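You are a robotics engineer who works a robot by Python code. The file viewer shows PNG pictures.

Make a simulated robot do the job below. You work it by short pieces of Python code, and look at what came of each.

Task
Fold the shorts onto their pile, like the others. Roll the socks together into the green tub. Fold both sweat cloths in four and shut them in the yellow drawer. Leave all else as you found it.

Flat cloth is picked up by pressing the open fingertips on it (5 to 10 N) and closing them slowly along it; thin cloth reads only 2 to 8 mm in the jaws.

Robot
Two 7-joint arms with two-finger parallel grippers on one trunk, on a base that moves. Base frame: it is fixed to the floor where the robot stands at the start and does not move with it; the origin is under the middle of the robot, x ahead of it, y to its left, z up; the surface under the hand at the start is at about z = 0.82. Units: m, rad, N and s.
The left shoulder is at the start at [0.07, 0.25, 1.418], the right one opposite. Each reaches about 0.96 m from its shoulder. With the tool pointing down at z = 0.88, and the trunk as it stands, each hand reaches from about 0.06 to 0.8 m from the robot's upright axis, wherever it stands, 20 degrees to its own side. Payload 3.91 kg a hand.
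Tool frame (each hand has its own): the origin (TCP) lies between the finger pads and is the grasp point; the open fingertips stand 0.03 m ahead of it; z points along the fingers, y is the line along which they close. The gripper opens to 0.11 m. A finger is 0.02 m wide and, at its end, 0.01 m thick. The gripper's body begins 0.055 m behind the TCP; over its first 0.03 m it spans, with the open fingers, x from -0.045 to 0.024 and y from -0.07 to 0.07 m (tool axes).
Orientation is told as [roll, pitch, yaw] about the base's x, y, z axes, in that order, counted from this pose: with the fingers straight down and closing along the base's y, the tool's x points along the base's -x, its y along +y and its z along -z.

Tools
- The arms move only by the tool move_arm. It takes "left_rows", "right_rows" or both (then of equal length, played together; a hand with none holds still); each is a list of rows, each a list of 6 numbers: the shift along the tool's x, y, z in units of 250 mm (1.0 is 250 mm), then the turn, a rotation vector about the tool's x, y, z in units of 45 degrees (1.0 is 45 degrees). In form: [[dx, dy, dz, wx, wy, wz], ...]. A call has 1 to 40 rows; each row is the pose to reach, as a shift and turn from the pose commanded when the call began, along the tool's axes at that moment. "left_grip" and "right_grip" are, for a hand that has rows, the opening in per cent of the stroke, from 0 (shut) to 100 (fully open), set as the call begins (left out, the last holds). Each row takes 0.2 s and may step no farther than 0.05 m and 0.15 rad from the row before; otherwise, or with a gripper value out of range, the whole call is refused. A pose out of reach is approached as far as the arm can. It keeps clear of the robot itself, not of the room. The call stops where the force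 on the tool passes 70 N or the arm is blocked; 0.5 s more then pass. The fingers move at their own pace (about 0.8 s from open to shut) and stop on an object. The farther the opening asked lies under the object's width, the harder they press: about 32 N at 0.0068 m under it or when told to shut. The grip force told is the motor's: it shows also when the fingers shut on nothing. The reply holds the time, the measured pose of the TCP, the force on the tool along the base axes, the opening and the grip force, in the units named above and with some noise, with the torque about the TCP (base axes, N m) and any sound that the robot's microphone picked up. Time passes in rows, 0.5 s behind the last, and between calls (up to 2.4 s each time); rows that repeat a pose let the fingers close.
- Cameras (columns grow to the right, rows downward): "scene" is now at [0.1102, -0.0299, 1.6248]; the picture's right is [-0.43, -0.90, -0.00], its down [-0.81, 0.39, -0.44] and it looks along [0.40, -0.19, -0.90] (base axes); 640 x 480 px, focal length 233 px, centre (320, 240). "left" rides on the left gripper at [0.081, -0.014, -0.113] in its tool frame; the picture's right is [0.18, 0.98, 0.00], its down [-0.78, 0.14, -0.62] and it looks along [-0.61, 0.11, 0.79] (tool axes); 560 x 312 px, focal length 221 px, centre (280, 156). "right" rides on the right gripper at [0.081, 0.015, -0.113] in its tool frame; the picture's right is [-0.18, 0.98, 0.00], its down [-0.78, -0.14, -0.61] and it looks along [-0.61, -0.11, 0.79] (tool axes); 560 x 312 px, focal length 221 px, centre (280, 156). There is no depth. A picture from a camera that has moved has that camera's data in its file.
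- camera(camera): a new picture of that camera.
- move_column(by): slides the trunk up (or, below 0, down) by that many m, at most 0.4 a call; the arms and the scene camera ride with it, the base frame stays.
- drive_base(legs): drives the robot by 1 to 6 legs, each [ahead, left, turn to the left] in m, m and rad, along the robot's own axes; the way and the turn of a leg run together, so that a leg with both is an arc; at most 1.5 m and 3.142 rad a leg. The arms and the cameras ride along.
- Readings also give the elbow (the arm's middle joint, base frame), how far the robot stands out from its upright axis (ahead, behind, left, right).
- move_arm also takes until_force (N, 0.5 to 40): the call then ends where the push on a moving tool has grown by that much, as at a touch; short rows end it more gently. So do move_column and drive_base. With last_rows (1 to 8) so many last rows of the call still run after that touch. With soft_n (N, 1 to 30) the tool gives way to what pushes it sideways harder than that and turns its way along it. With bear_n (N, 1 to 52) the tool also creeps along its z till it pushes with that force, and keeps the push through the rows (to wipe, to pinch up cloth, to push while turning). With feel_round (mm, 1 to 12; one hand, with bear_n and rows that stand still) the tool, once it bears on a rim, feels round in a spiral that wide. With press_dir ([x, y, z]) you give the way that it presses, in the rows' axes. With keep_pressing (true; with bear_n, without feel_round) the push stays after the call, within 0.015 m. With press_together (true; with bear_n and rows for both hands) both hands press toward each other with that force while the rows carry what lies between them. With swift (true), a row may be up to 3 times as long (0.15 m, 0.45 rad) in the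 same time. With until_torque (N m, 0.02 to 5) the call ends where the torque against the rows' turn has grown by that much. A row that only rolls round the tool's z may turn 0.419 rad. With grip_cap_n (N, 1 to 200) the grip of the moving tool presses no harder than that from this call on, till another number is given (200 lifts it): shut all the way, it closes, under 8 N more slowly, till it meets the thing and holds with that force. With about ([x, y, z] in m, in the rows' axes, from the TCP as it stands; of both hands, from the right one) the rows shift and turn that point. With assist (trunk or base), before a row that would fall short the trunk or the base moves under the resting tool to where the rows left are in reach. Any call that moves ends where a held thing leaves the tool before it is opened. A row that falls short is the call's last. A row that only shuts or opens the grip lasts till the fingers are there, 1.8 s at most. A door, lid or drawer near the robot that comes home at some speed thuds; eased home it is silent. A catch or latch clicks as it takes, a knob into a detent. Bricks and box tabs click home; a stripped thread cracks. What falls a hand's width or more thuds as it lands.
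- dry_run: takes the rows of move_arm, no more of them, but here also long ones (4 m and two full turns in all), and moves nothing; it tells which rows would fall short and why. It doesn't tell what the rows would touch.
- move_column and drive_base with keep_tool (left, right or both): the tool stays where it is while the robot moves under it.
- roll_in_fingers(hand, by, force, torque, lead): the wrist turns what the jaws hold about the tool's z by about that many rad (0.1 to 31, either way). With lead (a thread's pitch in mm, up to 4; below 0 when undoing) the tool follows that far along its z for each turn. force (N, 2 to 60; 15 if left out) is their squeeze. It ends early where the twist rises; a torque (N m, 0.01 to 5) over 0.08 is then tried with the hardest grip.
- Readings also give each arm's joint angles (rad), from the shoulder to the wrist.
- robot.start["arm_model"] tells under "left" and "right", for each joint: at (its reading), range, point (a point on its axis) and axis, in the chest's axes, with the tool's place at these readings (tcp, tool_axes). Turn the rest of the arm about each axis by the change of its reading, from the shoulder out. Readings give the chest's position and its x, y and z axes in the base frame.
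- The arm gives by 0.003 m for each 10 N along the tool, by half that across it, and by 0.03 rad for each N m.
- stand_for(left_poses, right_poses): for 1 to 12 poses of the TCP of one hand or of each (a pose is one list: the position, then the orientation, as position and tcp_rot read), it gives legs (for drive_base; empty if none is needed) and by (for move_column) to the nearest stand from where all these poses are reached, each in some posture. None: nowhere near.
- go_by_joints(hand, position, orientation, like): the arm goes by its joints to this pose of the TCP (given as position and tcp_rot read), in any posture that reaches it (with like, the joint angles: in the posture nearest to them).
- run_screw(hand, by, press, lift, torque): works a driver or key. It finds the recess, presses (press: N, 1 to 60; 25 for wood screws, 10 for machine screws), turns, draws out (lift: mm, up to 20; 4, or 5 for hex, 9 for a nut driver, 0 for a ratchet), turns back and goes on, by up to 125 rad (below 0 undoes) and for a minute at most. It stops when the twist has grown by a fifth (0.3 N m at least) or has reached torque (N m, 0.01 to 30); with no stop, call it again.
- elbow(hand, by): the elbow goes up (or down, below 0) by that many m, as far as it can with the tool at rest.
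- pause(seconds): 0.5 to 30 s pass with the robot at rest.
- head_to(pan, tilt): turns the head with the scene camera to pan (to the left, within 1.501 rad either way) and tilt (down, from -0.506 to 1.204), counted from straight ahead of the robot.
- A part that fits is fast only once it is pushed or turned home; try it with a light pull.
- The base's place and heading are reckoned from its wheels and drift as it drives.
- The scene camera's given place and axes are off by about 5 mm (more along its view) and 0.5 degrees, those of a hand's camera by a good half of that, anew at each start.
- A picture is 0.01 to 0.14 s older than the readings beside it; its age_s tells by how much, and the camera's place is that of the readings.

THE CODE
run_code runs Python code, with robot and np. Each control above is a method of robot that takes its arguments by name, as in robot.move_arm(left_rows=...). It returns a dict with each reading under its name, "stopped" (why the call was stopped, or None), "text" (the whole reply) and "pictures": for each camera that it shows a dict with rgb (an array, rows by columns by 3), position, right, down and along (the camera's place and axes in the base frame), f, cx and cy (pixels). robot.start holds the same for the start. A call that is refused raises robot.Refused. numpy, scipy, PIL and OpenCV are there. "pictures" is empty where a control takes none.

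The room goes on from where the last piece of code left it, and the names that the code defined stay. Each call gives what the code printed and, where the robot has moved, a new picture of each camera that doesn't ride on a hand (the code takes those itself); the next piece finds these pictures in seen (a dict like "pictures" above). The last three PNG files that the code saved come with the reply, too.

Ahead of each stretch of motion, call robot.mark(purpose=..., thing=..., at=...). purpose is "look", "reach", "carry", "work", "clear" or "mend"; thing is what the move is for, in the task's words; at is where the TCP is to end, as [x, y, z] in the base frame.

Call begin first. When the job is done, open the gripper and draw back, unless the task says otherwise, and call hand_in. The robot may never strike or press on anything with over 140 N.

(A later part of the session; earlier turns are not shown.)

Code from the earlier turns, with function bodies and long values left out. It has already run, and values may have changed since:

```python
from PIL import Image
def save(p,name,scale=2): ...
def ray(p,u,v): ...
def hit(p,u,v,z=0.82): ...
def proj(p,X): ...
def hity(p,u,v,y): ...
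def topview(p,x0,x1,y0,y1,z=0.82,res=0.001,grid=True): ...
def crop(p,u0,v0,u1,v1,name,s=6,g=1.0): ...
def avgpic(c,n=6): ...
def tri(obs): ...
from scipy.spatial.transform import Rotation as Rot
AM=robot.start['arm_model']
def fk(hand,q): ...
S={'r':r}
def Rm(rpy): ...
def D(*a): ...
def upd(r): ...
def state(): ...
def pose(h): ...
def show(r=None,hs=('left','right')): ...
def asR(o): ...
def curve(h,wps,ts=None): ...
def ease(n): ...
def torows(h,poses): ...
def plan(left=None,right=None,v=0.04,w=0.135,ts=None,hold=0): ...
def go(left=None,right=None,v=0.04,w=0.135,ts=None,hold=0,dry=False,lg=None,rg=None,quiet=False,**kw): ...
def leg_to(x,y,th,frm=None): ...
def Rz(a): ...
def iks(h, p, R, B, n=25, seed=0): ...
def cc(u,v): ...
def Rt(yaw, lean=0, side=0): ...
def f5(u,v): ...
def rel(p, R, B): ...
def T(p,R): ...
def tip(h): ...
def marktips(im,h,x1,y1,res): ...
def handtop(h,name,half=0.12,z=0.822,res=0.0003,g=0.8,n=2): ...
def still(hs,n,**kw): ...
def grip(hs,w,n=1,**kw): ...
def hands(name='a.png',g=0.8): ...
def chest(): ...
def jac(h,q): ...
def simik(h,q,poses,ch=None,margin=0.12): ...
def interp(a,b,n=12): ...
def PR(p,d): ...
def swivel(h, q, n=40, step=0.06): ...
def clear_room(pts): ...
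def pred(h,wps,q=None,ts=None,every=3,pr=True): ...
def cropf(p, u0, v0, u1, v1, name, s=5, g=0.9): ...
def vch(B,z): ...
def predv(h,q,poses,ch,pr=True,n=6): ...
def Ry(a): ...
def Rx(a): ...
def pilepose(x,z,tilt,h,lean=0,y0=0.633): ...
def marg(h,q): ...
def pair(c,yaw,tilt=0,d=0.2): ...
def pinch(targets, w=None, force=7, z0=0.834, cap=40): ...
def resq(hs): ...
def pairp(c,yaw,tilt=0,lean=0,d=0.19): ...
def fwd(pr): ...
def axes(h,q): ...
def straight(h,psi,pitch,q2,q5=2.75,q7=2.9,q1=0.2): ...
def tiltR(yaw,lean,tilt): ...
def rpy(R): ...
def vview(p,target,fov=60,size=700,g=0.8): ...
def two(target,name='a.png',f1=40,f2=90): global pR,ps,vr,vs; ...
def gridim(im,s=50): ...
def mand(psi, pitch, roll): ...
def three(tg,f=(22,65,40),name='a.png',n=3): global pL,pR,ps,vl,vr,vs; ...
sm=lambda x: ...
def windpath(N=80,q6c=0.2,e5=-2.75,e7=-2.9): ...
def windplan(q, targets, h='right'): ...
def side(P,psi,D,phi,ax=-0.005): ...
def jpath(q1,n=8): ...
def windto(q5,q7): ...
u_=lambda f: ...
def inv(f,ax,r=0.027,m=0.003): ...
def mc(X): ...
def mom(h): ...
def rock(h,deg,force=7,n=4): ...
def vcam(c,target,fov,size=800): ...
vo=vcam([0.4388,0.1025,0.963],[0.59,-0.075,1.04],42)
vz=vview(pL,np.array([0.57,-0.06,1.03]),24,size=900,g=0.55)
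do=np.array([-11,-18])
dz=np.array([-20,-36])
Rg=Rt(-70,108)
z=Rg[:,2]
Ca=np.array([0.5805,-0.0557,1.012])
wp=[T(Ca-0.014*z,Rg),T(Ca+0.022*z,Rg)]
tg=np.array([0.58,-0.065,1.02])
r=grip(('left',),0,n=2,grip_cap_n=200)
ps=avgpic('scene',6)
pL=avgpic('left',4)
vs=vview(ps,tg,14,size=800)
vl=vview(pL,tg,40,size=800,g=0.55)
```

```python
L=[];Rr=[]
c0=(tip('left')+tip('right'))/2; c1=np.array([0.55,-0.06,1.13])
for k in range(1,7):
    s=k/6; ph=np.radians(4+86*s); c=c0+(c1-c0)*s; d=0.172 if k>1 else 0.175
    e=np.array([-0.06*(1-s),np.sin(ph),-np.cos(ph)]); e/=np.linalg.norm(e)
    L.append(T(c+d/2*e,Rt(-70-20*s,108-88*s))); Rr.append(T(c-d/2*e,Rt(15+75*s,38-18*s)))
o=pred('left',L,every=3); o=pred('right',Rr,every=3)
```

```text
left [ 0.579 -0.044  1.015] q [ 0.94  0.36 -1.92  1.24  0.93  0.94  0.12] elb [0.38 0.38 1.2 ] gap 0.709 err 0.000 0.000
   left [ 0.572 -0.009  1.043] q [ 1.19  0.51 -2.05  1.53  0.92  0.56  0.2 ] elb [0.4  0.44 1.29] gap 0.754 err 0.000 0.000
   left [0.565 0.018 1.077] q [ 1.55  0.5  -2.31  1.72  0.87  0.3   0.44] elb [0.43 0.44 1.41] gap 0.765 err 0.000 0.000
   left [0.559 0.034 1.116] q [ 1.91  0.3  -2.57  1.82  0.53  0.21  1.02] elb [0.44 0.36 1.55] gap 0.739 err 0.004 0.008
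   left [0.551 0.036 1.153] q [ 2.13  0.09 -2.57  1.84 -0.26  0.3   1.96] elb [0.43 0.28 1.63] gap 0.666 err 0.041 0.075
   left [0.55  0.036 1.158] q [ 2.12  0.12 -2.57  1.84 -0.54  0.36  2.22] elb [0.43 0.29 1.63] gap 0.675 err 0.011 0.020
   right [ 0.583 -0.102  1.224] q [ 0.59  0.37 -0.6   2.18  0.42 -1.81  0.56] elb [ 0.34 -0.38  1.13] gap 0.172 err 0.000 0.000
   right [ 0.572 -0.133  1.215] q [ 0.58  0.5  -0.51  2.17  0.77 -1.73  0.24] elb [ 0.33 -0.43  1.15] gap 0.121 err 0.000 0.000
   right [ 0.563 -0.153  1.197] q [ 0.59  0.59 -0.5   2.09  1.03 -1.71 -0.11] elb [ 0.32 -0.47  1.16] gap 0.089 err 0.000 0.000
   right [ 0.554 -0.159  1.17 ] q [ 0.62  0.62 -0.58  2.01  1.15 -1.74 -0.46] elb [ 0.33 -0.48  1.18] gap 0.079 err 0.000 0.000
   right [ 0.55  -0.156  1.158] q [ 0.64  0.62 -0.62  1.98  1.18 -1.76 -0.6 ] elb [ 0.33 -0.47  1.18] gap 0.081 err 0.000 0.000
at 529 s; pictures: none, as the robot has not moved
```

```python
print(np.round(AM['left']['range'],2).tolist()); print(np.round(AM['right']['range'],2).tolist())
def spread(c1,leanL,tiltL,yawL=-90,leanR=20,tiltRr=0,dirz=0):
    L=[];Rr=[]; c0=(tip('left')+tip('right'))/2
    for k in range(1,7):
        s=k/6; ph=np.radians(4+86*s); c=c0+(np.array(c1)-c0)*s; d=0.172 if k>1 else 0.175
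        e=np.array([-0.06*(1-s),np.sin(ph),-np.cos(ph)]); e/=np.linalg.norm(e); e=Rz(np.radians(dirz*s))@e
        L.append(T(c+d/2*e,Rz(np.radians(dirz*s))@Ry(-tiltL*s)@Rt(-70+(yawL+70)*s,108-(108-leanL)*s))); Rr.append(T(c-d/2*e,Rz(np.radians(dirz*s))@Ry(-tiltRr*s)@Rt(15+75*s,38-(38-leanR)*s)))
    return L,Rr
for a in [((0.50,-0.02,1.08),25,0),((0.47,-0.02,1.08),25,-15),((0.45,0.0,1.08),25,0),((0.50,-0.02,1.08),40,0),((0.5,0.05,1.08),20,0)]:
    print(a); L,Rr=spread(*a); o=pred('left',L,every=4)
```

```text
[[-1.15, 2.97], [-0.4, 2.57], [-2.57, 2.57], [0.03, 2.51], [-2.86, 2.86], [-2.01, 2.01], [-3.0, 3.0]]
[[-1.15, 2.97], [-0.4, 2.57], [-2.57, 2.57], [0.03, 2.51], [-2.86, 2.86], [-2.01, 2.01], [-3.0, 3.0]]
((0.5, -0.02, 1.08), 25, 0)
   left [ 0.576 -0.042  1.013] q [ 0.94  0.36 -1.92  1.24  0.93  0.94  0.12] elb [0.38 0.38 1.2 ] gap 0.711 err 0.000 0.000
   left [0.55  0.02  1.038] q [ 1.27  0.57 -2.14  1.63  0.88  0.46  0.24] elb [0.39 0.46 1.32] gap 0.780 err 0.000 0.000
   left [0.523 0.063 1.074] q [ 1.76  0.47 -2.52  1.87  0.71  0.17  0.64] elb [0.43 0.43 1.49] gap 0.783 err 0.000 0.000
   left [0.5   0.079 1.107] q [ 2.1   0.16 -2.57  2.01  0.14  0.13  1.45] elb [0.43 0.31 1.62] gap 0.685 err 0.095 0.182
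((0.47, -0.02, 1.08), 25, -15)
   left [ 0.575 -0.042  1.013] q [ 0.94  0.36 -1.92  1.25  0.93  0.93  0.12] elb [0.37 0.38 1.2 ] gap 0.711 err 0.000 0.000
   left [0.54  0.019 1.038] q [ 1.29  0.57 -2.17  1.65  0.89  0.46  0.33] elb [0.4  0.46 1.33] gap 0.780 err 0.000 0.000
   left [0.505 0.063 1.074] q [ 1.77  0.44 -2.55  1.85  0.41  0.29  1.09] elb [0.43 0.42 1.49] gap 0.784 err 0.000 0.000
   left [0.477 0.079 1.106] q [ 1.91  0.38 -2.49  1.91 -0.68  0.5   2.25] elb [0.43 0.39 1.54] gap 0.739 err 0.000 0.000
((0.45, 0.0, 1.08), 25, 0)
   left [ 0.574 -0.041  1.013] q [ 0.94  0.37 -1.92  1.25  0.93  0.94  0.11] elb [0.37 0.38 1.2 ] gap 0.712 err 0.000 0.000
   left [0.531 0.028 1.038] q [ 1.26  0.62 -2.13  1.69  0.89  0.44  0.2 ] elb [0.38 0.47 1.32] gap 0.788 err 0.000 0.000
   left [0.487 0.078 1.074] q [ 1.74  0.56 -2.51  1.98  0.79  0.1   0.49] elb [0.41 0.46 1.48] gap 0.798 err 0.000 0.000
   left [0.45  0.099 1.107] q [ 2.12  0.22 -2.57  2.17  0.72  0.02  0.82] elb [0.42 0.33 1.63] gap 0.703 err 0.103 0.208
((0.5, -0.02, 1.08), 40, 0)
   left [ 0.576 -0.04   1.013] q [ 0.94  0.36 -1.92  1.24  0.92  0.94  0.12] elb [0.38 0.38 1.2 ] gap 0.713 err 0.000 0.000
   left [0.543 0.033 1.042] q [ 1.3   0.6  -2.18  1.64  0.84  0.5   0.28] elb [0.39 0.47 1.33] gap 0.795 err 0.000 0.000
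   left [0.51  0.079 1.088] q [ 1.8   0.51 -2.54  1.91  0.51  0.22  0.79] elb [0.42 0.44 1.5 ] gap 0.801 err 0.000 0.000
   left [0.5   0.085 1.103] q [ 1.92  0.44 -2.57  1.97  0.17  0.18  1.19] elb [0.42 0.42 1.54] gap 0.776 err 0.022 0.041
((0.5, 0.05, 1.08), 20, 0)
   left [ 0.577 -0.04   1.013] q [ 0.94  0.37 -1.92  1.24  0.93  0.94  0.12] elb [0.37 0.38 1.2 ] gap 0.713 err 0.000 0.000
   left [0.552 0.04  1.036] q [ 1.28  0.6  -2.15  1.62  0.86  0.5   0.26] elb [0.39 0.47 1.32] gap 0.800 err 0.000 0.000
   left [0.528 0.103 1.069] q [ 1.74  0.57 -2.53  1.86  0.54  0.23  0.74] elb [0.41 0.46 1.48] gap 0.826 err 0.000 0.000
   left [0.503 0.143 1.104] q [ 2.13  0.3  -2.57  2.04 -0.27  0.17  1.73] elb [0.41 0.36 1.62] gap 0.728 err 0.125 0.245
   left [0.5   0.146 1.108] q [ 2.15  0.28 -2.57  2.05 -0.45  0.18  1.92] elb [0.41 0.36 1.63] gap 0.721 err 0.126 0.248
at 529 s; pictures: none, as the robot has not moved
```

```python
from scipy.optimize import least_squares
def iknear(h,p,R,q0,ch=None,wt=0.02):
    c,Q=ch or chest(); pl=Q.T@(np.array(p)-c); Rl=Q.T@asR(R); rg=np.array(AM[h]['range']); q0=np.array(q0,float); q=np.clip(q0,rg[:,0]+0.03,rg[:,1]-0.03)
    for w_ in (wt,wt/30):
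        qq=q.copy() if w_<wt else q0
        def f(x):
            a,b,_=fk(h,x); return np.r_[a-pl,0.3*Rot.from_matrix(b@Rl.T).as_rotvec(),w_*(x-qq)]
        q=least_squares(f,q,bounds=(rg[:,0]+0.02,rg[:,1]-0.02)).x
    return q,np.linalg.norm(f(q)[:6])
def fkw(h,q,ch=None):
    c,Q=ch or chest(); a,b,pt=fk(h,q); return Q@a+c,Q@b,pt@Q.T+c
q0=np.array(S['r']['left_joint angles']); tr=tip('right')
for tp,R in [((0.585,0.06,1.13),Rt(-85,40)),((0.58,0.045,1.11),Rt(-80,45))]:
  for like in ([0.7,0.65,-1.0,1.9,1.1,-1.0,-0.3],[0.9,0.7,-1.4,1.8,1.0,-0.6,-0.1]):
    p,R_=T(tp,R); q1,e=iknear('left',p,R_,like); print('q1',q1.round(2),round(e,4))
    for s in np.linspace(0,1,7):
        a,b,pt=fkw('left',q0+(q1-q0)*s); t=a+0.03*b[:,2]; print('    ',t.round(3),'d %.3f'%np.linalg.norm(t-tr),'z',b[:,2].round(2),'y',b[:,1].round(2),'elb',pt[3].round(2))
```

```text
q1 [ 0.85  0.61 -0.96  1.79  1.43 -1.23 -0.63] 0.0
     [ 0.588 -0.074  1.022] d 0.181 z [ 0.33 -0.89  0.32] y [ 0.94  0.35 -0.  ] elb [0.37 0.37 1.19]
     [ 0.636 -0.077  1.022] d 0.183 z [ 0.48 -0.87  0.1 ] y [0.88 0.48 0.01] elb [0.37 0.38 1.19]
     [ 0.666 -0.068  1.026] d 0.188 z [ 0.53 -0.84 -0.12] y [0.84 0.53 0.03] elb [0.36 0.4  1.2 ]
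     [ 0.673 -0.051  1.038] d 0.183 z [ 0.5  -0.8  -0.33] y [0.86 0.52 0.04] elb [0.35 0.42 1.2 ]
     [ 0.66  -0.025  1.06 ] d 0.167 z [ 0.39 -0.77 -0.51] y [0.9  0.43 0.04] elb [0.35 0.43 1.21]
     [0.629 0.011 1.092] d 0.153 z [ 0.23 -0.72 -0.65] y [0.96 0.28 0.02] elb [0.34 0.45 1.21]
     [0.585 0.06  1.13 ] d 0.169 z [ 0.06 -0.64 -0.77] y [ 1.    0.09 -0.  ] elb [0.33 0.47 1.22]
q1 [ 1.08  0.7  -1.27  1.79  1.58 -1.02 -0.61] 0.0
     [ 0.588 -0.074  1.022] d 0.181 z [ 0.33 -0.89  0.32] y [ 0.94  0.35 -0.  ] elb [0.37 0.37 1.19]
     [ 0.64  -0.065  1.023] d 0.184 z [ 0.47 -0.88  0.1 ] y [0.88 0.48 0.02] elb [0.37 0.39 1.21]
     [ 0.671 -0.048  1.028] d 0.191 z [ 0.53 -0.84 -0.12] y [0.85 0.53 0.05] elb [0.37 0.41 1.22]
     [ 0.679 -0.028  1.04 ] d 0.190 z [ 0.5  -0.8  -0.32] y [0.86 0.51 0.06] elb [0.37 0.43 1.24]
     [ 0.666 -0.004  1.061] d 0.177 z [ 0.4  -0.76 -0.51] y [0.9  0.43 0.06] elb [0.36 0.45 1.25]
     [0.633 0.024 1.091] d 0.162 z [ 0.24 -0.72 -0.65] y [0.96 0.29 0.04] elb [0.36 0.48 1.27]
     [0.585 0.06  1.13 ] d 0.169 z [ 0.06 -0.64 -0.77] y [ 1.    0.09 -0.  ] elb [0.35 0.5  1.29]
q1 [ 0.77  0.62 -0.96  1.82  1.37 -1.09 -0.57] 0.0
     [ 0.588 -0.074  1.022] d 0.181 z [ 0.33 -0.89  0.32] y [ 0.94  0.35 -0.  ] elb [0.37 0.37 1.19]
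     [ 0.628 -0.078  1.021] d 0.183 z [ 0.47 -0.87  0.12] y [ 0.88  0.47 -0.01] elb [0.36 0.38 1.19]
     [ 0.652 -0.071  1.023] d 0.186 z [ 0.53 -0.84 -0.08] y [ 0.85  0.53 -0.  ] elb [0.35 0.4  1.19]
     [ 0.658 -0.056  1.033] d 0.181 z [ 0.5  -0.82 -0.28] y [0.85 0.52 0.01] elb [0.34 0.42 1.19]
     [ 0.647 -0.032  1.052] d 0.167 z [ 0.41 -0.79 -0.45] y [0.89 0.46 0.01] elb [0.33 0.43 1.19]
     [0.619 0.001 1.078] d 0.155 z [ 0.28 -0.76 -0.59] y [0.94 0.34 0.01] elb [0.32 0.45 1.2 ]
     [0.58  0.045 1.11 ] d 0.166 z [ 0.12 -0.7  -0.71] y [ 0.98  0.17 -0.  ] elb [0.31 0.47 1.2 ]
q1 [ 1.02  0.71 -1.29  1.82  1.52 -0.86 -0.54] 0.0
     [ 0.588 -0.074  1.022] d 0.181 z [ 0.33 -0.89  0.32] y [ 0.94  0.35 -0.  ] elb [0.37 0.37 1.19]
     [ 0.631 -0.066  1.023] d 0.183 z [ 0.46 -0.88  0.12] y [0.88 0.47 0.01] elb [0.37 0.39 1.2 ]
     [ 0.658 -0.051  1.026] d 0.188 z [ 0.52 -0.85 -0.08] y [0.85 0.52 0.02] elb [0.37 0.41 1.22]
     [ 0.664 -0.033  1.036] d 0.186 z [ 0.5  -0.82 -0.27] y [0.86 0.52 0.03] elb [0.36 0.43 1.23]
     [ 0.652 -0.012  1.053] d 0.176 z [ 0.42 -0.79 -0.44] y [0.89 0.45 0.03] elb [0.35 0.46 1.24]
     [0.623 0.013 1.078] d 0.163 z [ 0.29 -0.76 -0.59] y [0.94 0.34 0.02] elb [0.35 0.48 1.26]
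     [0.58  0.045 1.11 ] d 0.166 z [ 0.12 -0.7  -0.71] y [ 0.98  0.17 -0.  ] elb [0.34 0.5  1.27]
at 529 s; pictures: none, as the robot has not moved
```

```python
wr=[T((0.605,-0.105,1.16),Rt(85,25))]
o=pred('right',wr,every=4)
tr=np.array([0.605,-0.105,1.16])
p,R_=T((0.585,0.06,1.15),Rt(-88,30)); q1,e=iknear('left',p,R_,[0.8,0.65,-0.9,1.9,1.3,-1.4,-0.5]); print(q1.round(2),e)
for s in np.linspace(0,1,7):
    a,b,pt=fkw('left',q0+(q1-q0)*s); t=a+0.03*b[:,2]; print('    ',t.round(3),'d %.3f'%np.linalg.norm(t-tr),'z',b[:,2].round(2),'elb',pt[3].round(2))
```

```text
right [ 0.586 -0.098  1.223] q [ 0.6   0.36 -0.61  2.17  0.41 -1.8   0.56] elb [ 0.34 -0.38  1.13] gap 0.175 err 0.000 0.000
   right [ 0.594 -0.106  1.207] q [ 0.64  0.48 -0.58  2.07  0.8  -1.67  0.11] elb [ 0.34 -0.42  1.16] gap 0.132 err 0.000 0.000
   right [ 0.602 -0.115  1.192] q [ 0.72  0.52 -0.61  1.9   1.11 -1.68 -0.39] elb [ 0.36 -0.44  1.18] gap 0.118 err 0.000 0.000
   right [ 0.604 -0.118  1.187] q [ 0.75  0.52 -0.64  1.84  1.18 -1.71 -0.54] elb [ 0.37 -0.44  1.19] gap 0.118 err 0.000 0.000
[ 0.91  0.53 -0.93  1.79  1.34 -1.47 -0.57] 9.800955447510632e-09
     [ 0.588 -0.074  1.022] d 0.142 z [ 0.33 -0.89  0.32] elb [0.37 0.37 1.19]
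     [ 0.638 -0.088  1.023] d 0.142 z [ 0.46 -0.88  0.08] elb [0.37 0.38 1.2 ]
     [ 0.668 -0.086  1.03 ] d 0.146 z [ 0.51 -0.85 -0.17] elb [0.37 0.39 1.2 ]
     [ 0.674 -0.071  1.045] d 0.138 z [ 0.46 -0.8  -0.4 ] elb [0.37 0.4  1.21]
     [ 0.659 -0.043  1.071] d 0.121 z [ 0.34 -0.73 -0.59] elb [0.36 0.41 1.21]
     [ 0.628 -0.     1.107] d 0.120 z [ 0.18 -0.64 -0.75] elb [0.36 0.43 1.22]
     [0.585 0.06  1.15 ] d 0.167 z [ 0.02 -0.5  -0.87] elb [0.36 0.44 1.23]
at 529 s; pictures: none, as the robot has not moved
```

```python
robot.mark(purpose='work',thing='purple sweat cloth, spread between both hands',at=list(wr[0][0]))
r=go(right=wr)
if not r['stopped']:
    robot.mark(purpose='work',thing='purple sweat cloth, spread between both hands',at=list(p))
    r=upd(robot.go_by_joints(hand='left',position=list(p),orientation=list(rpy(R_)),like=list(q1))); show(r,['left','right'])
print(tip('left'),tip('right'))
three(np.array([0.595,-0.02,1.06]),f=(35,90,90),name='a.png')
```

```text
t 532.1 stopped None base [0.0169, -0.0227, 0.055] chest z 1.434 out [0.63, 0.29, 0.446, 0.52]
  right [0.6014, -0.114, 1.1872] [  0.  -25.   84.7] F [0.3, -0.7, -0.4] w 0.0023 gf 32.0 elb [0.3708, -0.4358, 1.1904] q [0.756, 0.511, -0.644, 1.852, 1.171, -1.717, -0.517]
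  ["right joints allow a turn about the tool's z of: [3.665, -2.443]", 'stops so far: 5']
t 536.2 stopped None base [0.0169, -0.0227, 0.055] chest z 1.4342 out [0.63, 0.29, 0.524, 0.519]
  left [0.5854, 0.0753, 1.1758] [ -0.1 -30.1 -87.7] F [0.1, -0.6, 0.5] w 0.0015 gf 32.1 elb [0.3518, 0.4403, 1.2259] q [0.909, 0.534, -0.923, 1.796, 1.344, -1.477, -0.571]
  right [0.6015, -0.1137, 1.1874] [  0.  -25.   84.7] F [0.0, 0.4, -0.4] w 0.0023 gf 32.0 elb [0.3702, -0.4391, 1.1863] q [0.757, 0.511, -0.642, 1.854, 1.173, -1.719, -0.517]
  ['stops so far: 5']
[0.586  0.0602 1.1499] [ 0.6027 -0.1011  1.1602]
at 539 s; pictures: scene, a.png
```

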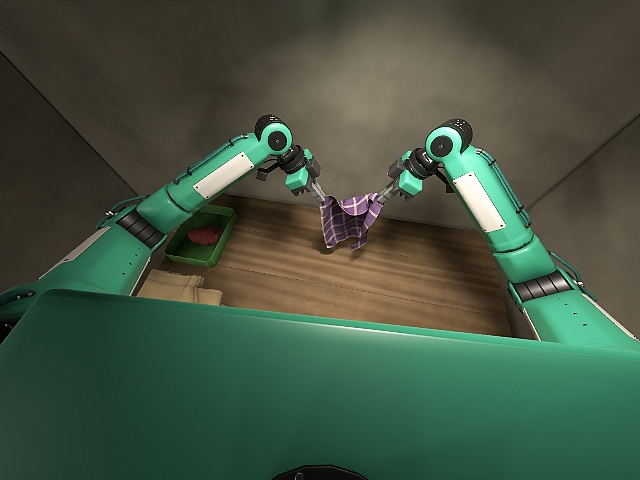

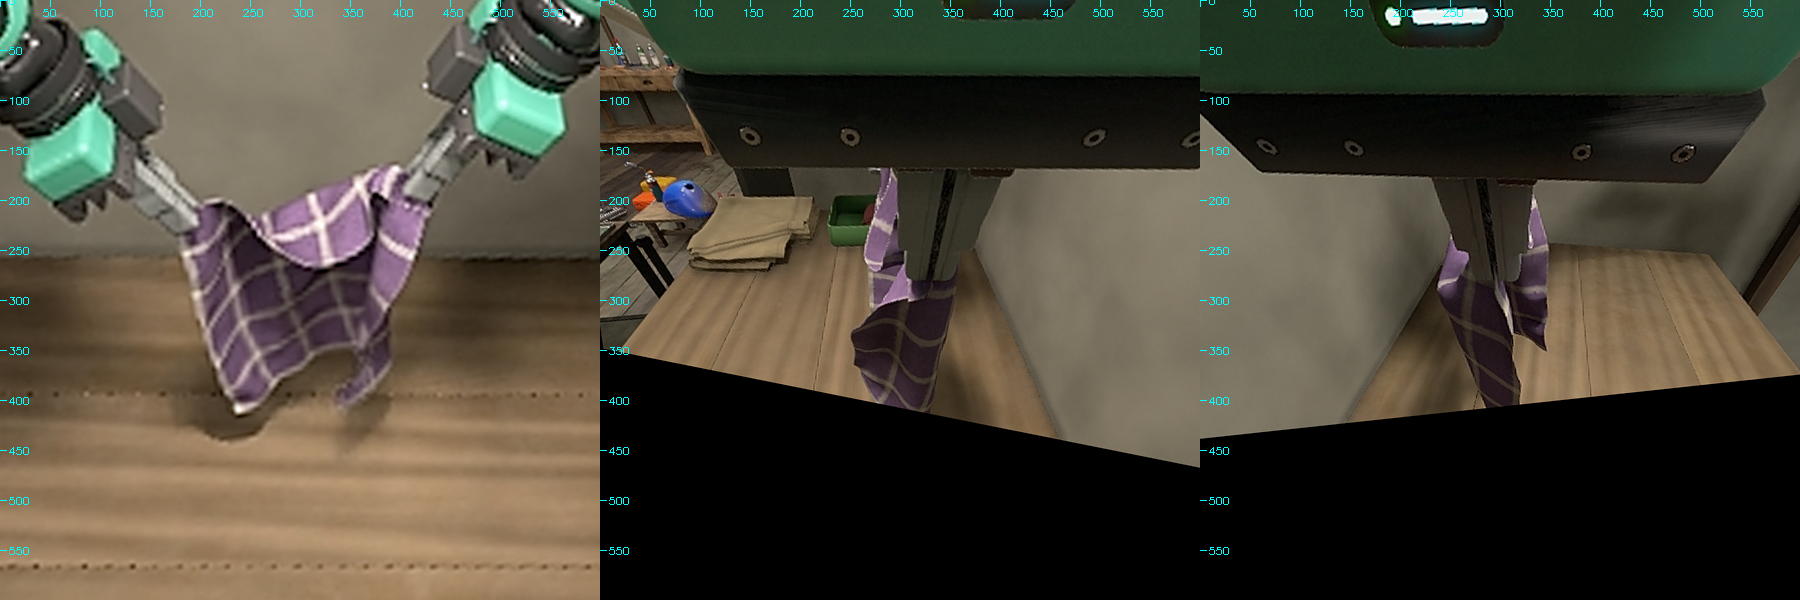

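```python
ps=avgpic('scene',8); vs=vview(ps,np.array([0.6,-0.02,1.08]),22,size=1000); Image.fromarray(gridim(vs['rgb'])).save('a.png')
for h in ('left','right'): print(proj(vs,tip(h)))
```

```text
[189.6822 381.7629]
[812.3794 290.984 ]
at 540 s; pictures: a.png
```

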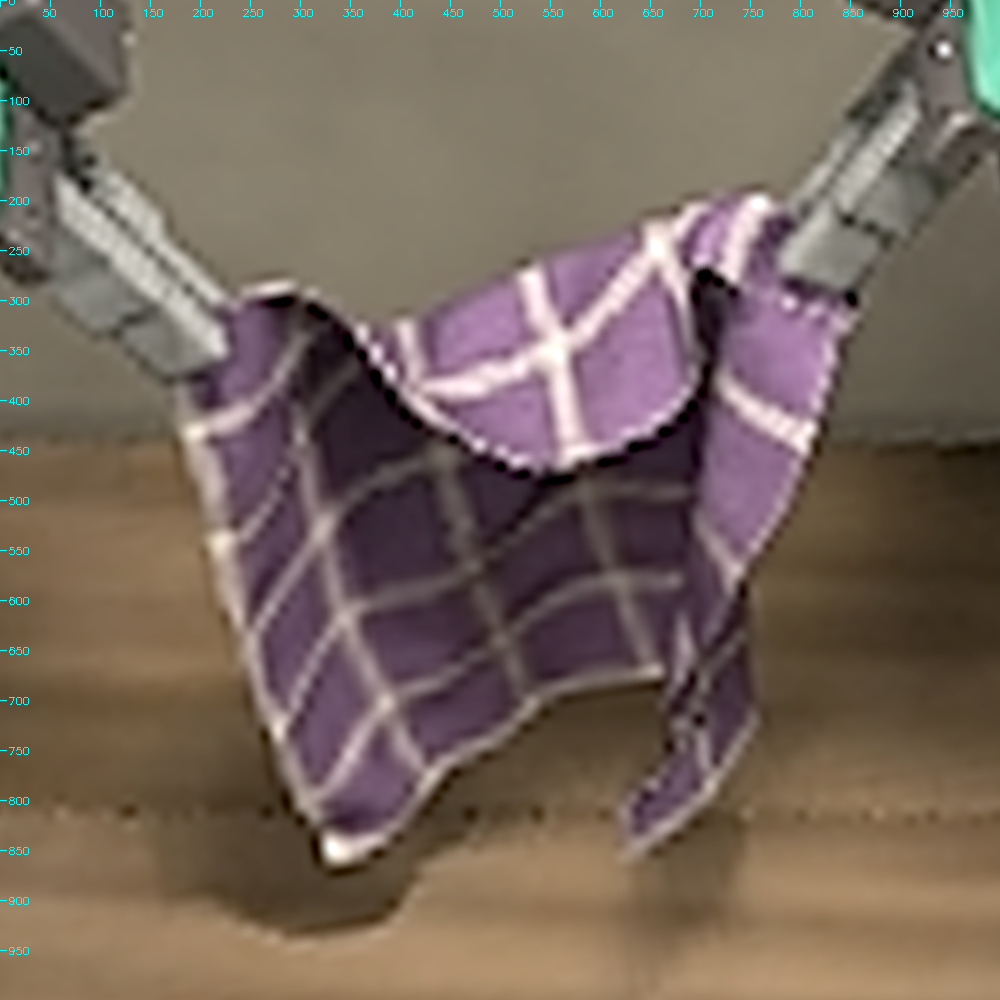

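```python
robot.mark(purpose='carry',thing='purple sweat cloth, to the front of the table',at=[0.31,0.03,1.18])
lg=leg_to(-0.27,-0.035,0.0); print(lg)
r=upd(robot.drive_base(legs=[lg] if np.ndim(lg)==1 else lg)); show(r,['left','right']); print(tip('left'),tip('right'))
```

```text
[-0.2871659236451342, -0.004407149218665287, -0.055]
t 542.6 stopped None base [-0.2615, -0.0284, 0.003] chest z 1.4334 out [0.63, 0.29, 0.524, 0.519]
  left [0.3093, 0.0319, 1.1753] [ -0.2 -30.1 -90.9] F [0.0, -0.7, 0.2] w 0.0015 gf 32.2 elb [0.0962, 0.4108, 1.2304] q [0.908, 0.536, -0.923, 1.796, 1.344, -1.473, -0.569]
  right [0.3173, -0.1548, 1.1869] [  0.1 -24.9  81.5] F [0.0, -0.9, -0.1] w 0.0023 gf 32.0 elb [0.065, -0.4648, 1.1876] q [0.757, 0.511, -0.642, 1.852, 1.171, -1.719, -0.517]
  ['stops so far: 5']
[0.3089 0.0168 1.1494] [ 0.3191 -0.1423  1.1597]
at 543 s; pictures: scene
```

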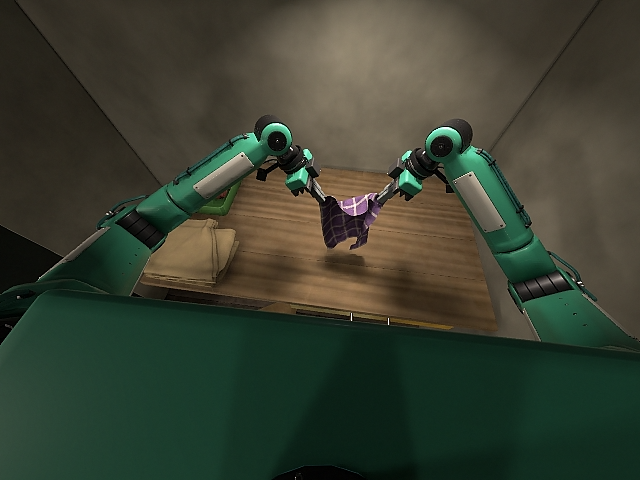

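```python
L=[T((0.19,0.06,1.105),Rt(-90,20))]; Rr=[T((0.19,-0.137,1.065),Rt(90,10))]
o=pred('left',L,every=9); o=pred('right',Rr,every=9)
if min(clear_room(a[1]) for a in o)>0.04:
    robot.mark(purpose='carry',thing='purple sweat cloth',at=list(L[0][0]))
    r=go(left=L,right=Rr,v=0.025)
ps=avgpic('scene',8); vs=vview(ps,np.array([0.19,-0.04,1.0]),26,size=900); 
pR=avgpic('right',2); pL=avgpic('left',2)
Image.fromarray(gridim(vs['rgb'])).save('a.png'); Image.fromarray(np.hstack([pL['rgb'],pR['rgb']])).resize((1680,468),Image.BICUBIC).save('b.png')
```

```text
left [0.293 0.037 1.17 ] q [ 0.89  0.55 -0.94  1.84  1.32 -1.48 -0.53] elb [0.1  0.42 1.22] gap 0.709 err 0.000 0.000
   left [0.19  0.07  1.133] q [ 0.79  0.69 -1.02  2.15  1.18 -1.53 -0.34] elb [0.05 0.46 1.21] gap 0.715 err 0.000 0.000
   right [ 0.304 -0.153  1.177] q [ 0.74  0.52 -0.66  1.88  1.16 -1.73 -0.51] elb [ 0.06 -0.47  1.18] gap 0.090 err 0.000 0.000
   right [ 0.19  -0.142  1.095] q [ 0.6   0.57 -0.87  2.11  0.96 -1.8  -0.44] elb [ 0.02 -0.48  1.16] gap 0.063 err 0.000 0.000
t 546.1 stopped None base [-0.2613, -0.0284, 0.003] chest z 1.4342 out [0.506, 0.29, 0.576, 0.544]
  left [0.1918, 0.0729, 1.1343] [  0.  -19.7 -90.1] F [-0.1, -0.5, 0.4] w 0.0015 gf 31.5 elb [0.0441, 0.4664, 1.2185] q [0.785, 0.695, -1.012, 2.147, 1.189, -1.538, -0.349]
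  right [0.1891, -0.1432, 1.0959] [  0. -10.  90.] F [-0.9, -0.6, 0.4] w 0.0023 gf 32.3 elb [0.0246, -0.4907, 1.1659] q [0.646, 0.597, -0.93, 2.11, 0.995, -1.756, -0.407]
  ["left joints allow a turn about the tool's z of: [2.618, -3.665]", "right joints allow a turn about the tool's z of: [3.491, -2.793]", 'stops so far: 5']
at 549 s; pictures: scene, a.png, b.png
```

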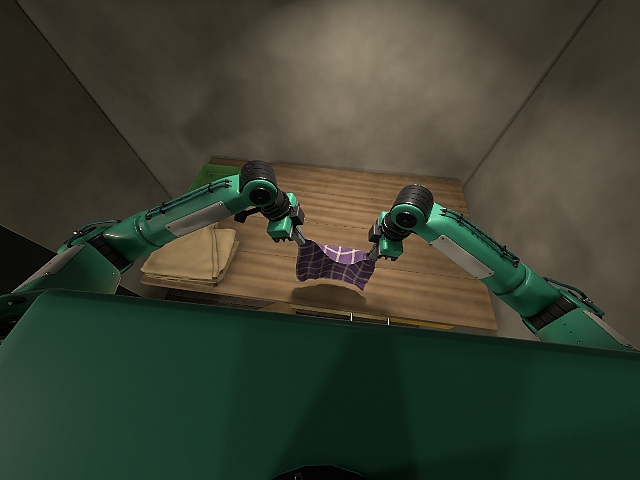

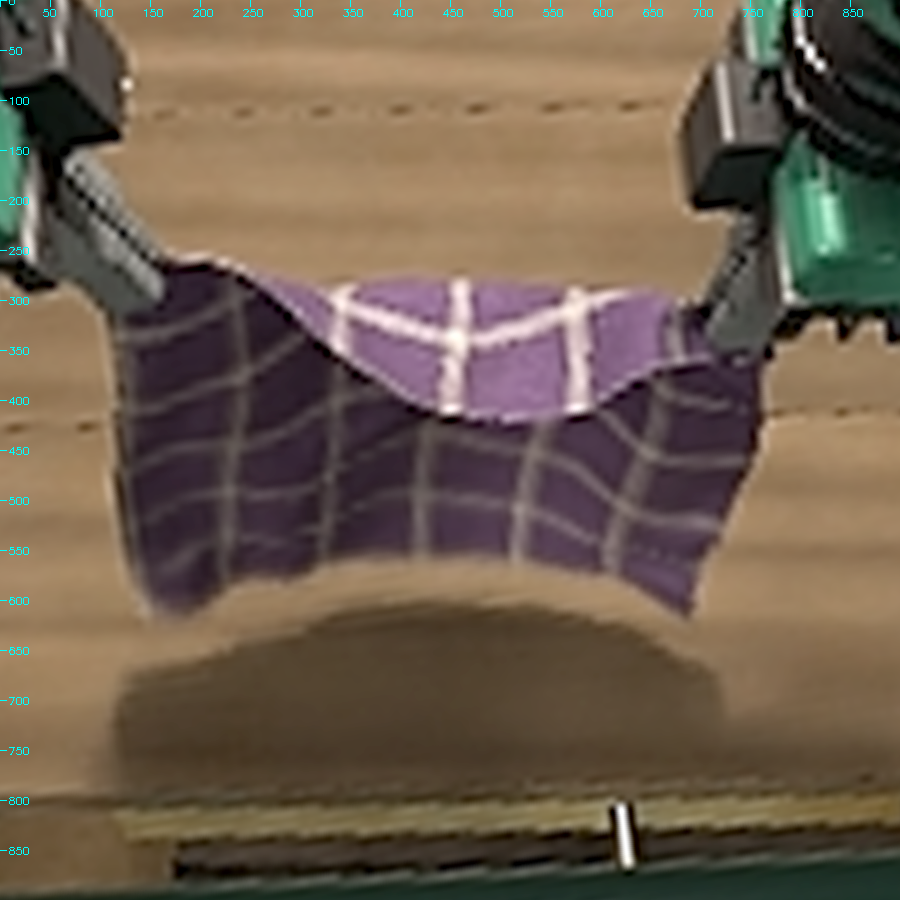

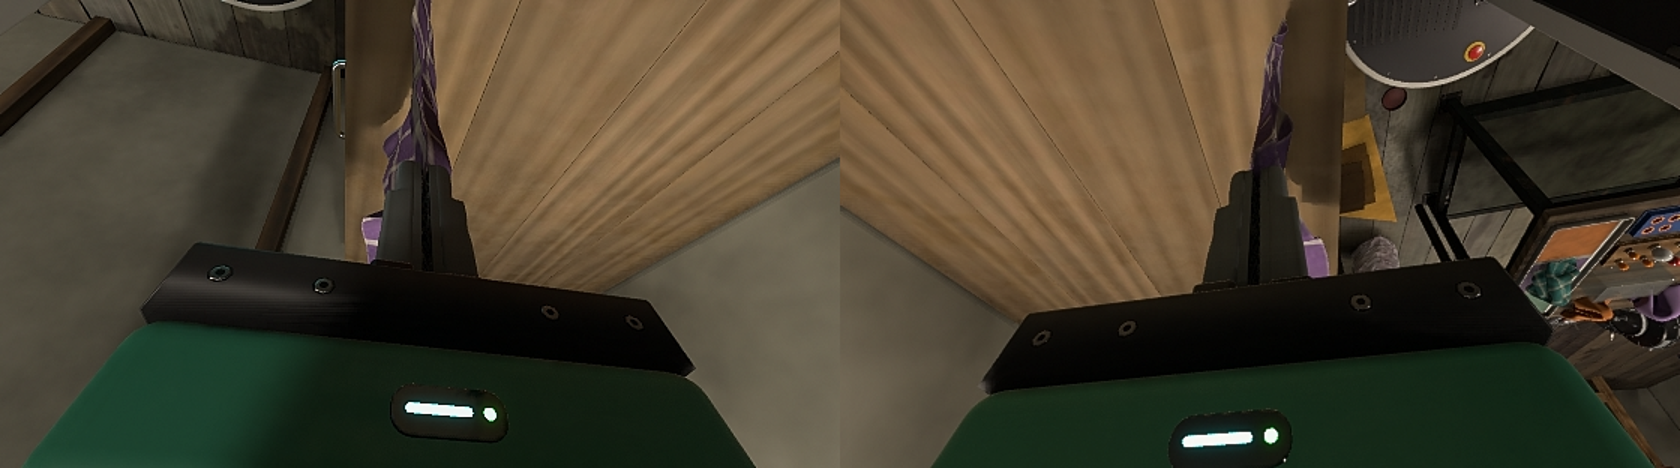

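```python
def lay(pts,yl=0.07,yr=-0.148,off=0.04):
    L=[];Rr=[]
    for x,z,a,t in pts:   # a: direction of the cloth below the grips (deg from straight down, + toward +x); t: wrist tilt toward -x
        u=np.array([np.sin(np.radians(a)),0,-np.cos(np.radians(a))])
        L.append(T((x,yl,z),Ry(-t)@Rt(-90,20))); Rr.append(T(np.array([x,yr,z])+off*u,Ry(-t*0.5)@Rt(90,10)))
    return L,Rr
L,Rr=lay([(0.195,1.075,0,0),(0.245,1.03,-12,0),(0.31,0.985,-22,0),(0.38,0.935,-32,0)])
o=pred('left',L,every=9); o=pred('right',Rr,every=9)
if min(clear_room(a[1]) for a in o)>0.04:
    robot.mark(purpose='work',thing='purple sweat cloth, first fold',at=list(L[-1][0]))
    r=go(left=L,right=Rr,v=0.02)
ps=avgpic('scene',8); vs=vview(ps,np.array([0.28,-0.04,0.86]),26,size=900); 
pR=avgpic('right',2); pL=avgpic('left',2)
Image.fromarray(gridim(vs['rgb'])).save('a.png'); Image.fromarray(np.hstack([pL['rgb'],pR['rgb']])).resize((1680,468),Image.BICUBIC).save('b.png')
```

```text
left [0.193 0.078 1.117] q [ 0.76  0.7  -1.02  2.12  1.16 -1.51 -0.38] elb [0.04 0.47 1.21] gap 0.723 err 0.000 0.000
   left [0.38  0.08  0.963] q [ 0.82  0.43 -1.07  1.28  1.17 -1.26 -0.92] elb [0.09 0.37 1.19] gap 0.725 err 0.000 0.000
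   right [ 0.191 -0.15   1.078] q [ 0.62  0.62 -0.93  2.08  0.98 -1.71 -0.45] elb [ 0.02 -0.5   1.17] gap 0.047 err 0.000 0.000
   right [ 0.359 -0.153  0.931] q [ 0.72  0.39 -0.99  1.3   0.92 -1.39 -0.89] elb [ 0.07 -0.41  1.16] gap 0.142 err 0.000 0.000
t 552.4 stopped None base [-0.2613, -0.0284, 0.003] chest z 1.4336 out [0.694, 0.29, 0.489, 0.475]
  left [0.3802, 0.0786, 0.9629] [ -0.1 -20.3 -90.2] F [-0.8, -0.5, -0.3] w 0.0015 gf 32.2 elb [0.0842, 0.3727, 1.1855] q [0.808, 0.433, -1.065, 1.293, 1.164, -1.267, -0.916]
  right [0.3592, -0.1549, 0.9281] [  0.  -10.   90.1] F [-0.1, 0.1, 0.6] w 0.0023 gf 31.6 elb [0.0612, -0.4158, 1.1598] q [0.714, 0.393, -0.993, 1.314, 0.92, -1.388, -0.88]
  ["left joints allow a turn about the tool's z of: [2.094, -4.363]", "right joints allow a turn about the tool's z of: [4.363, -2.269]", 'stops so far: 5']
at 552 s; pictures: scene, a.png, b.png
```

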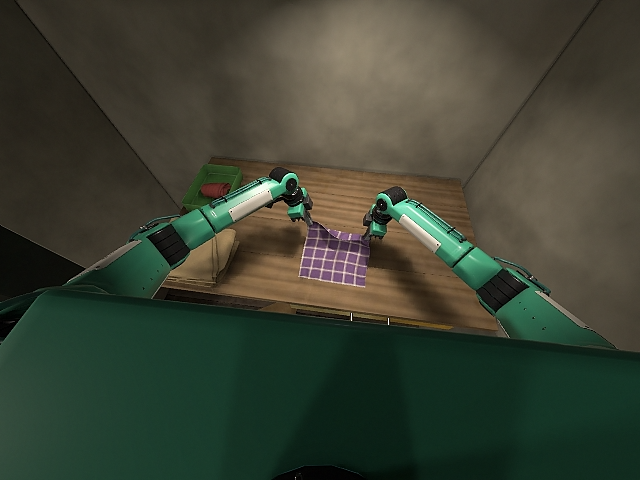

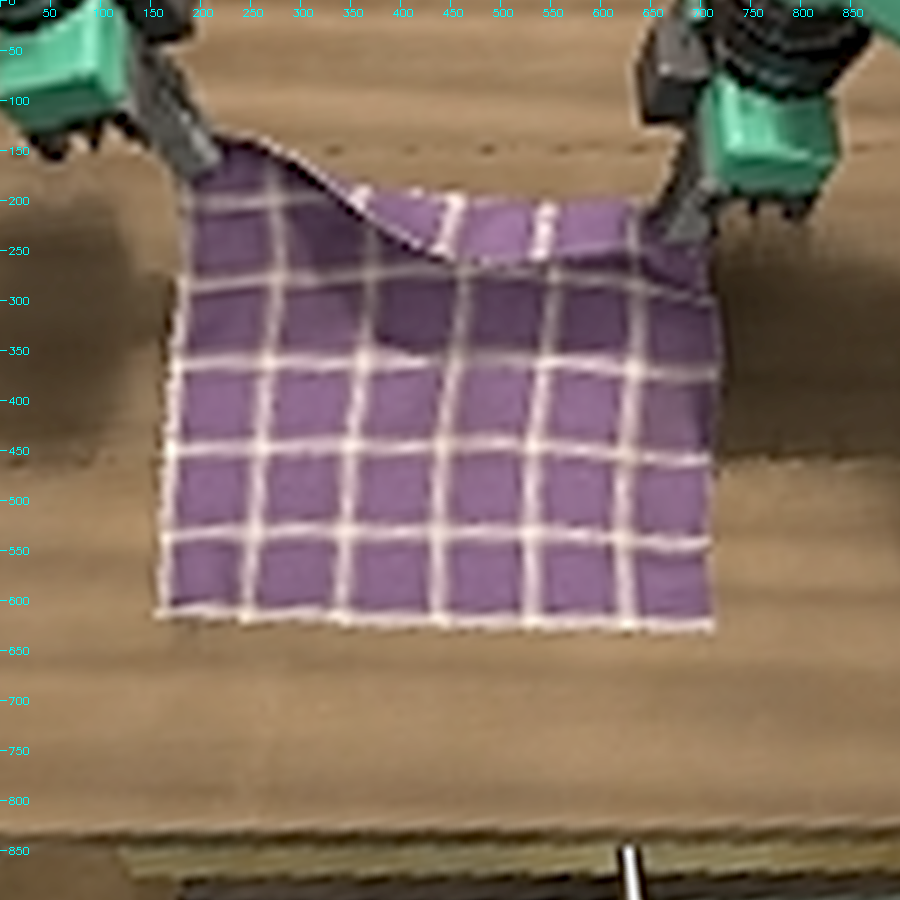

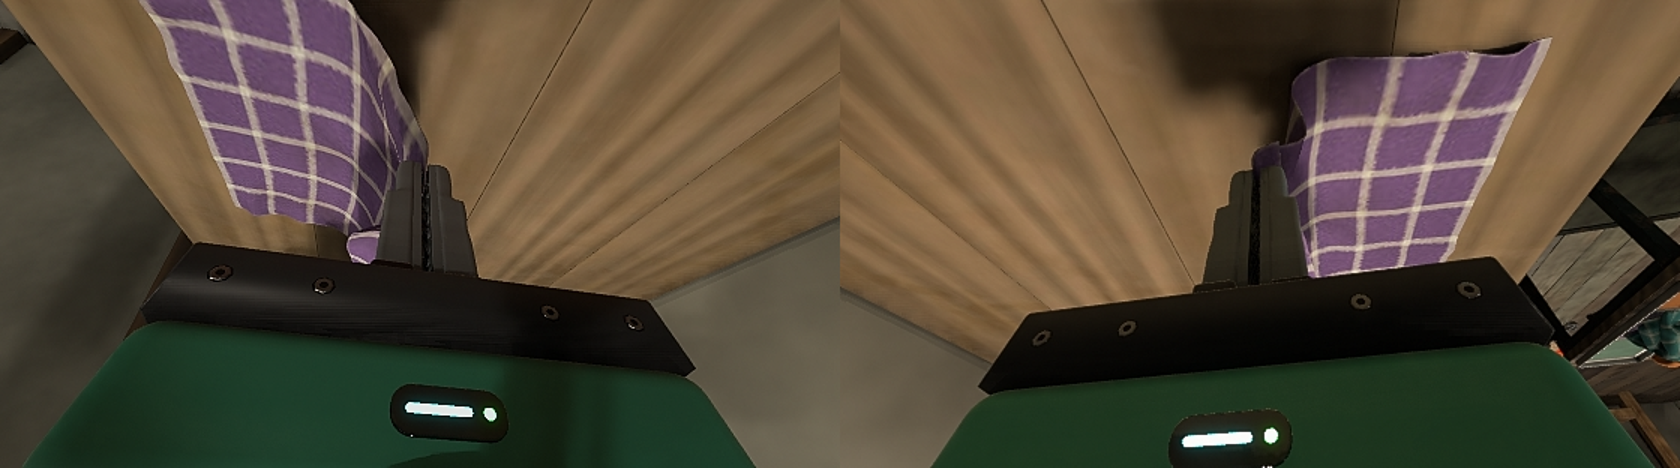

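```python
z=0.822
for n,uv in [('FL',(157,617)),('FR',(714,631)),('h5 L',(163,537)),('h5 R',(711,545)),('h4 L',(168,450)),('h4 R',(712,461)),('h3 L',(172,363)),('h3 R',(718,372))]: print(n,hit(vs,*uv,z).round(4))
k=1/1.5
print('right cam FR',hit(pR,(1551-840)*k,39*k,z), 'h5',hit(pR,(1470-840)*k,52*k,z),'h4',hit(pR,(1396-840)*k,55*k,z))
print('left cam FR',hit(pL,238*k,207*k,z))
print(tri([(pR,(1551-840)*k,39*k),(pL,238*k,207*k)]))
ims=[topview(p,0.15,0.45,-0.2,0.12,z=0.822,res=0.0005) for p in (ps,pL,pR)]
print(type(ims[0]))
Image.fromarray(np.hstack([np.array(i) for i in ims])).save('a.png')
print(tip('left'),tip('right'))
```

```text
FL [0.2198 0.0969 0.822 ]
FR [ 0.2014 -0.1569  0.822 ]
h5 L [0.2601 0.0951 0.822 ]
h5 R [ 0.2444 -0.1602  0.822 ]
h4 L [0.3059 0.0938 0.822 ]
h4 R [ 0.2882 -0.1654  0.822 ]
h3 L [0.3539 0.0928 0.822 ]
h3 R [ 0.3367 -0.1735  0.822 ]
right cam FR [ 0.1856 -0.1596  0.822 ] h5 [ 0.2295 -0.161   0.822 ] h4 [ 0.2718 -0.1674  0.822 ]
left cam FR [ 0.191  -0.1505  0.822 ]
(array([ 0.1853, -0.1585,  0.8182]), [array([-3. , -0.2]), array([-1.2,  0.4])])
<class 'numpy.ndarray'>
[0.3801 0.0682 0.9348] [ 0.3592 -0.1497  0.8986]
at 552 s; pictures: a.png
```

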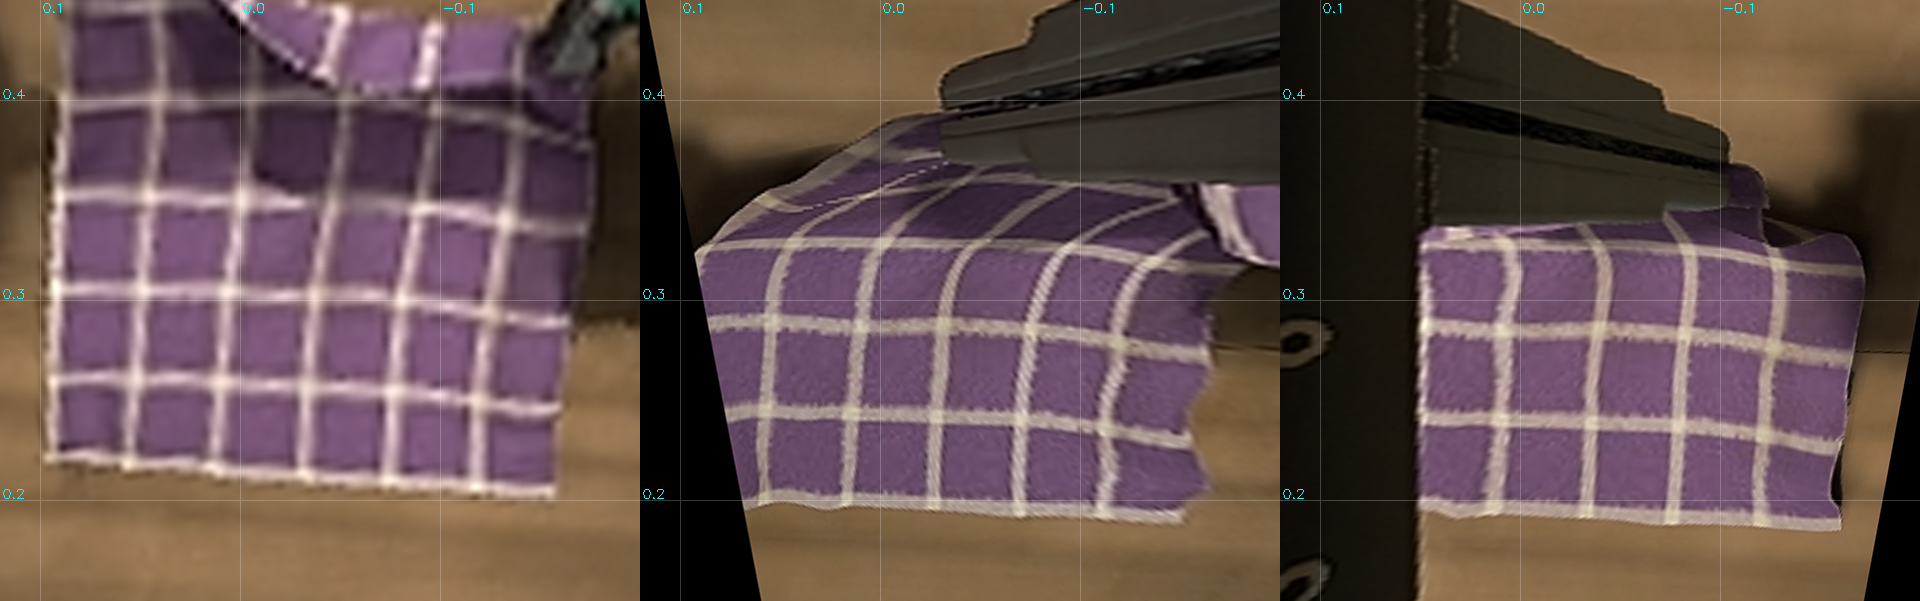

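```python
Q=Rz(np.radians(-4))
def RL(t,l=15): return Q@Ry(-t)@Rt(-90,l)
def RR(t,l=10): return Q@Ry(-t)@Rt(90,l)
L=[T((0.335,0.073,0.925),RL(8,19)),T((0.285,0.077,0.905),RL(20,17)),T((0.247,0.081,0.872),RL(32)),T((0.226,0.083,0.842),RL(40,12))]
Rr=[T((0.318,-0.151,0.888),RR(2)),T((0.285,-0.149,0.876),RR(5)),T((0.260,-0.147,0.858),RR(8)),T((0.246,-0.146,0.84),RR(10))]
o=pred('left',L,every=3); o2=pred('right',Rr,every=9)
if min(clear_room(a[1]) for a in o2)>0.04 and max(a[2] for a in o)<0.003:
    robot.mark(purpose='work',thing='purple sweat cloth, first fold',at=list(L[-1][0]))
    r=go(left=L,right=Rr,v=0.018,w=0.09)
ps=avgpic('scene',8); vs=vview(ps,np.array([0.26,-0.04,0.83]),24,size=900); 
pR=avgpic('right',2); pL=avgpic('left',2)
Image.fromarray(gridim(vs['rgb'])).save('a.png'); Image.fromarray(np.hstack([pL['rgb'],pR['rgb']])).resize((1680,468),Image.BICUBIC).save('b.png')
```

```text
left [0.36  0.081 0.959] q [ 0.77  0.48 -1.08  1.39  1.11 -1.23 -0.89] elb [0.08 0.39 1.18] gap 0.725 err 0.000 0.000
   left [0.258 0.088 0.92 ] q [ 0.51  0.65 -1.15  1.79  0.53 -0.97 -0.61] elb [-0.02  0.45  1.15] gap 0.726 err 0.000 0.000
   left [0.208 0.091 0.864] q [ 0.24  0.62 -1.12  1.79 -0.1  -0.82 -0.38] elb [-0.1   0.44  1.11] gap 0.718 err 0.000 0.000
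   right [ 0.341 -0.156  0.924] q [ 0.68  0.42 -0.99  1.38  0.89 -1.37 -0.82] elb [ 0.06 -0.43  1.15] gap 0.127 err 0.000 0.000
   right [ 0.241 -0.151  0.869] q [ 0.44  0.53 -1.06  1.65  0.59 -1.2  -0.58] elb [-0.02 -0.46  1.12] gap 0.057 err 0.000 0.000
t 555.9 stopped None base [-0.2613, -0.0284, 0.003] chest z 1.4336 out [0.545, 0.29, 0.548, 0.519]
  left [0.2087, 0.0894, 0.8635] [  40.9   -9.1 -101.5] F [0.0, 0.4, -0.4] w 0.0015 gf 32.0 elb [-0.1086, 0.4376, 1.1043] q [0.218, 0.611, -1.098, 1.78, -0.105, -0.815, -0.396]
  right [0.2401, -0.1494, 0.8711] [-10.1  -9.6  87.7] F [-0.2, 0.9, -0.4] w 0.0023 gf 31.8 elb [-0.027, -0.464, 1.1181] q [0.443, 0.522, -1.059, 1.648, 0.586, -1.21, -0.579]
  ["left joints allow a turn about the tool's z of: [3.84, -2.967]", "right joints allow a turn about the tool's z of: [3.316, -3.491]", 'stops so far: 5']
at 556 s; pictures: scene, a.png, b.png
```

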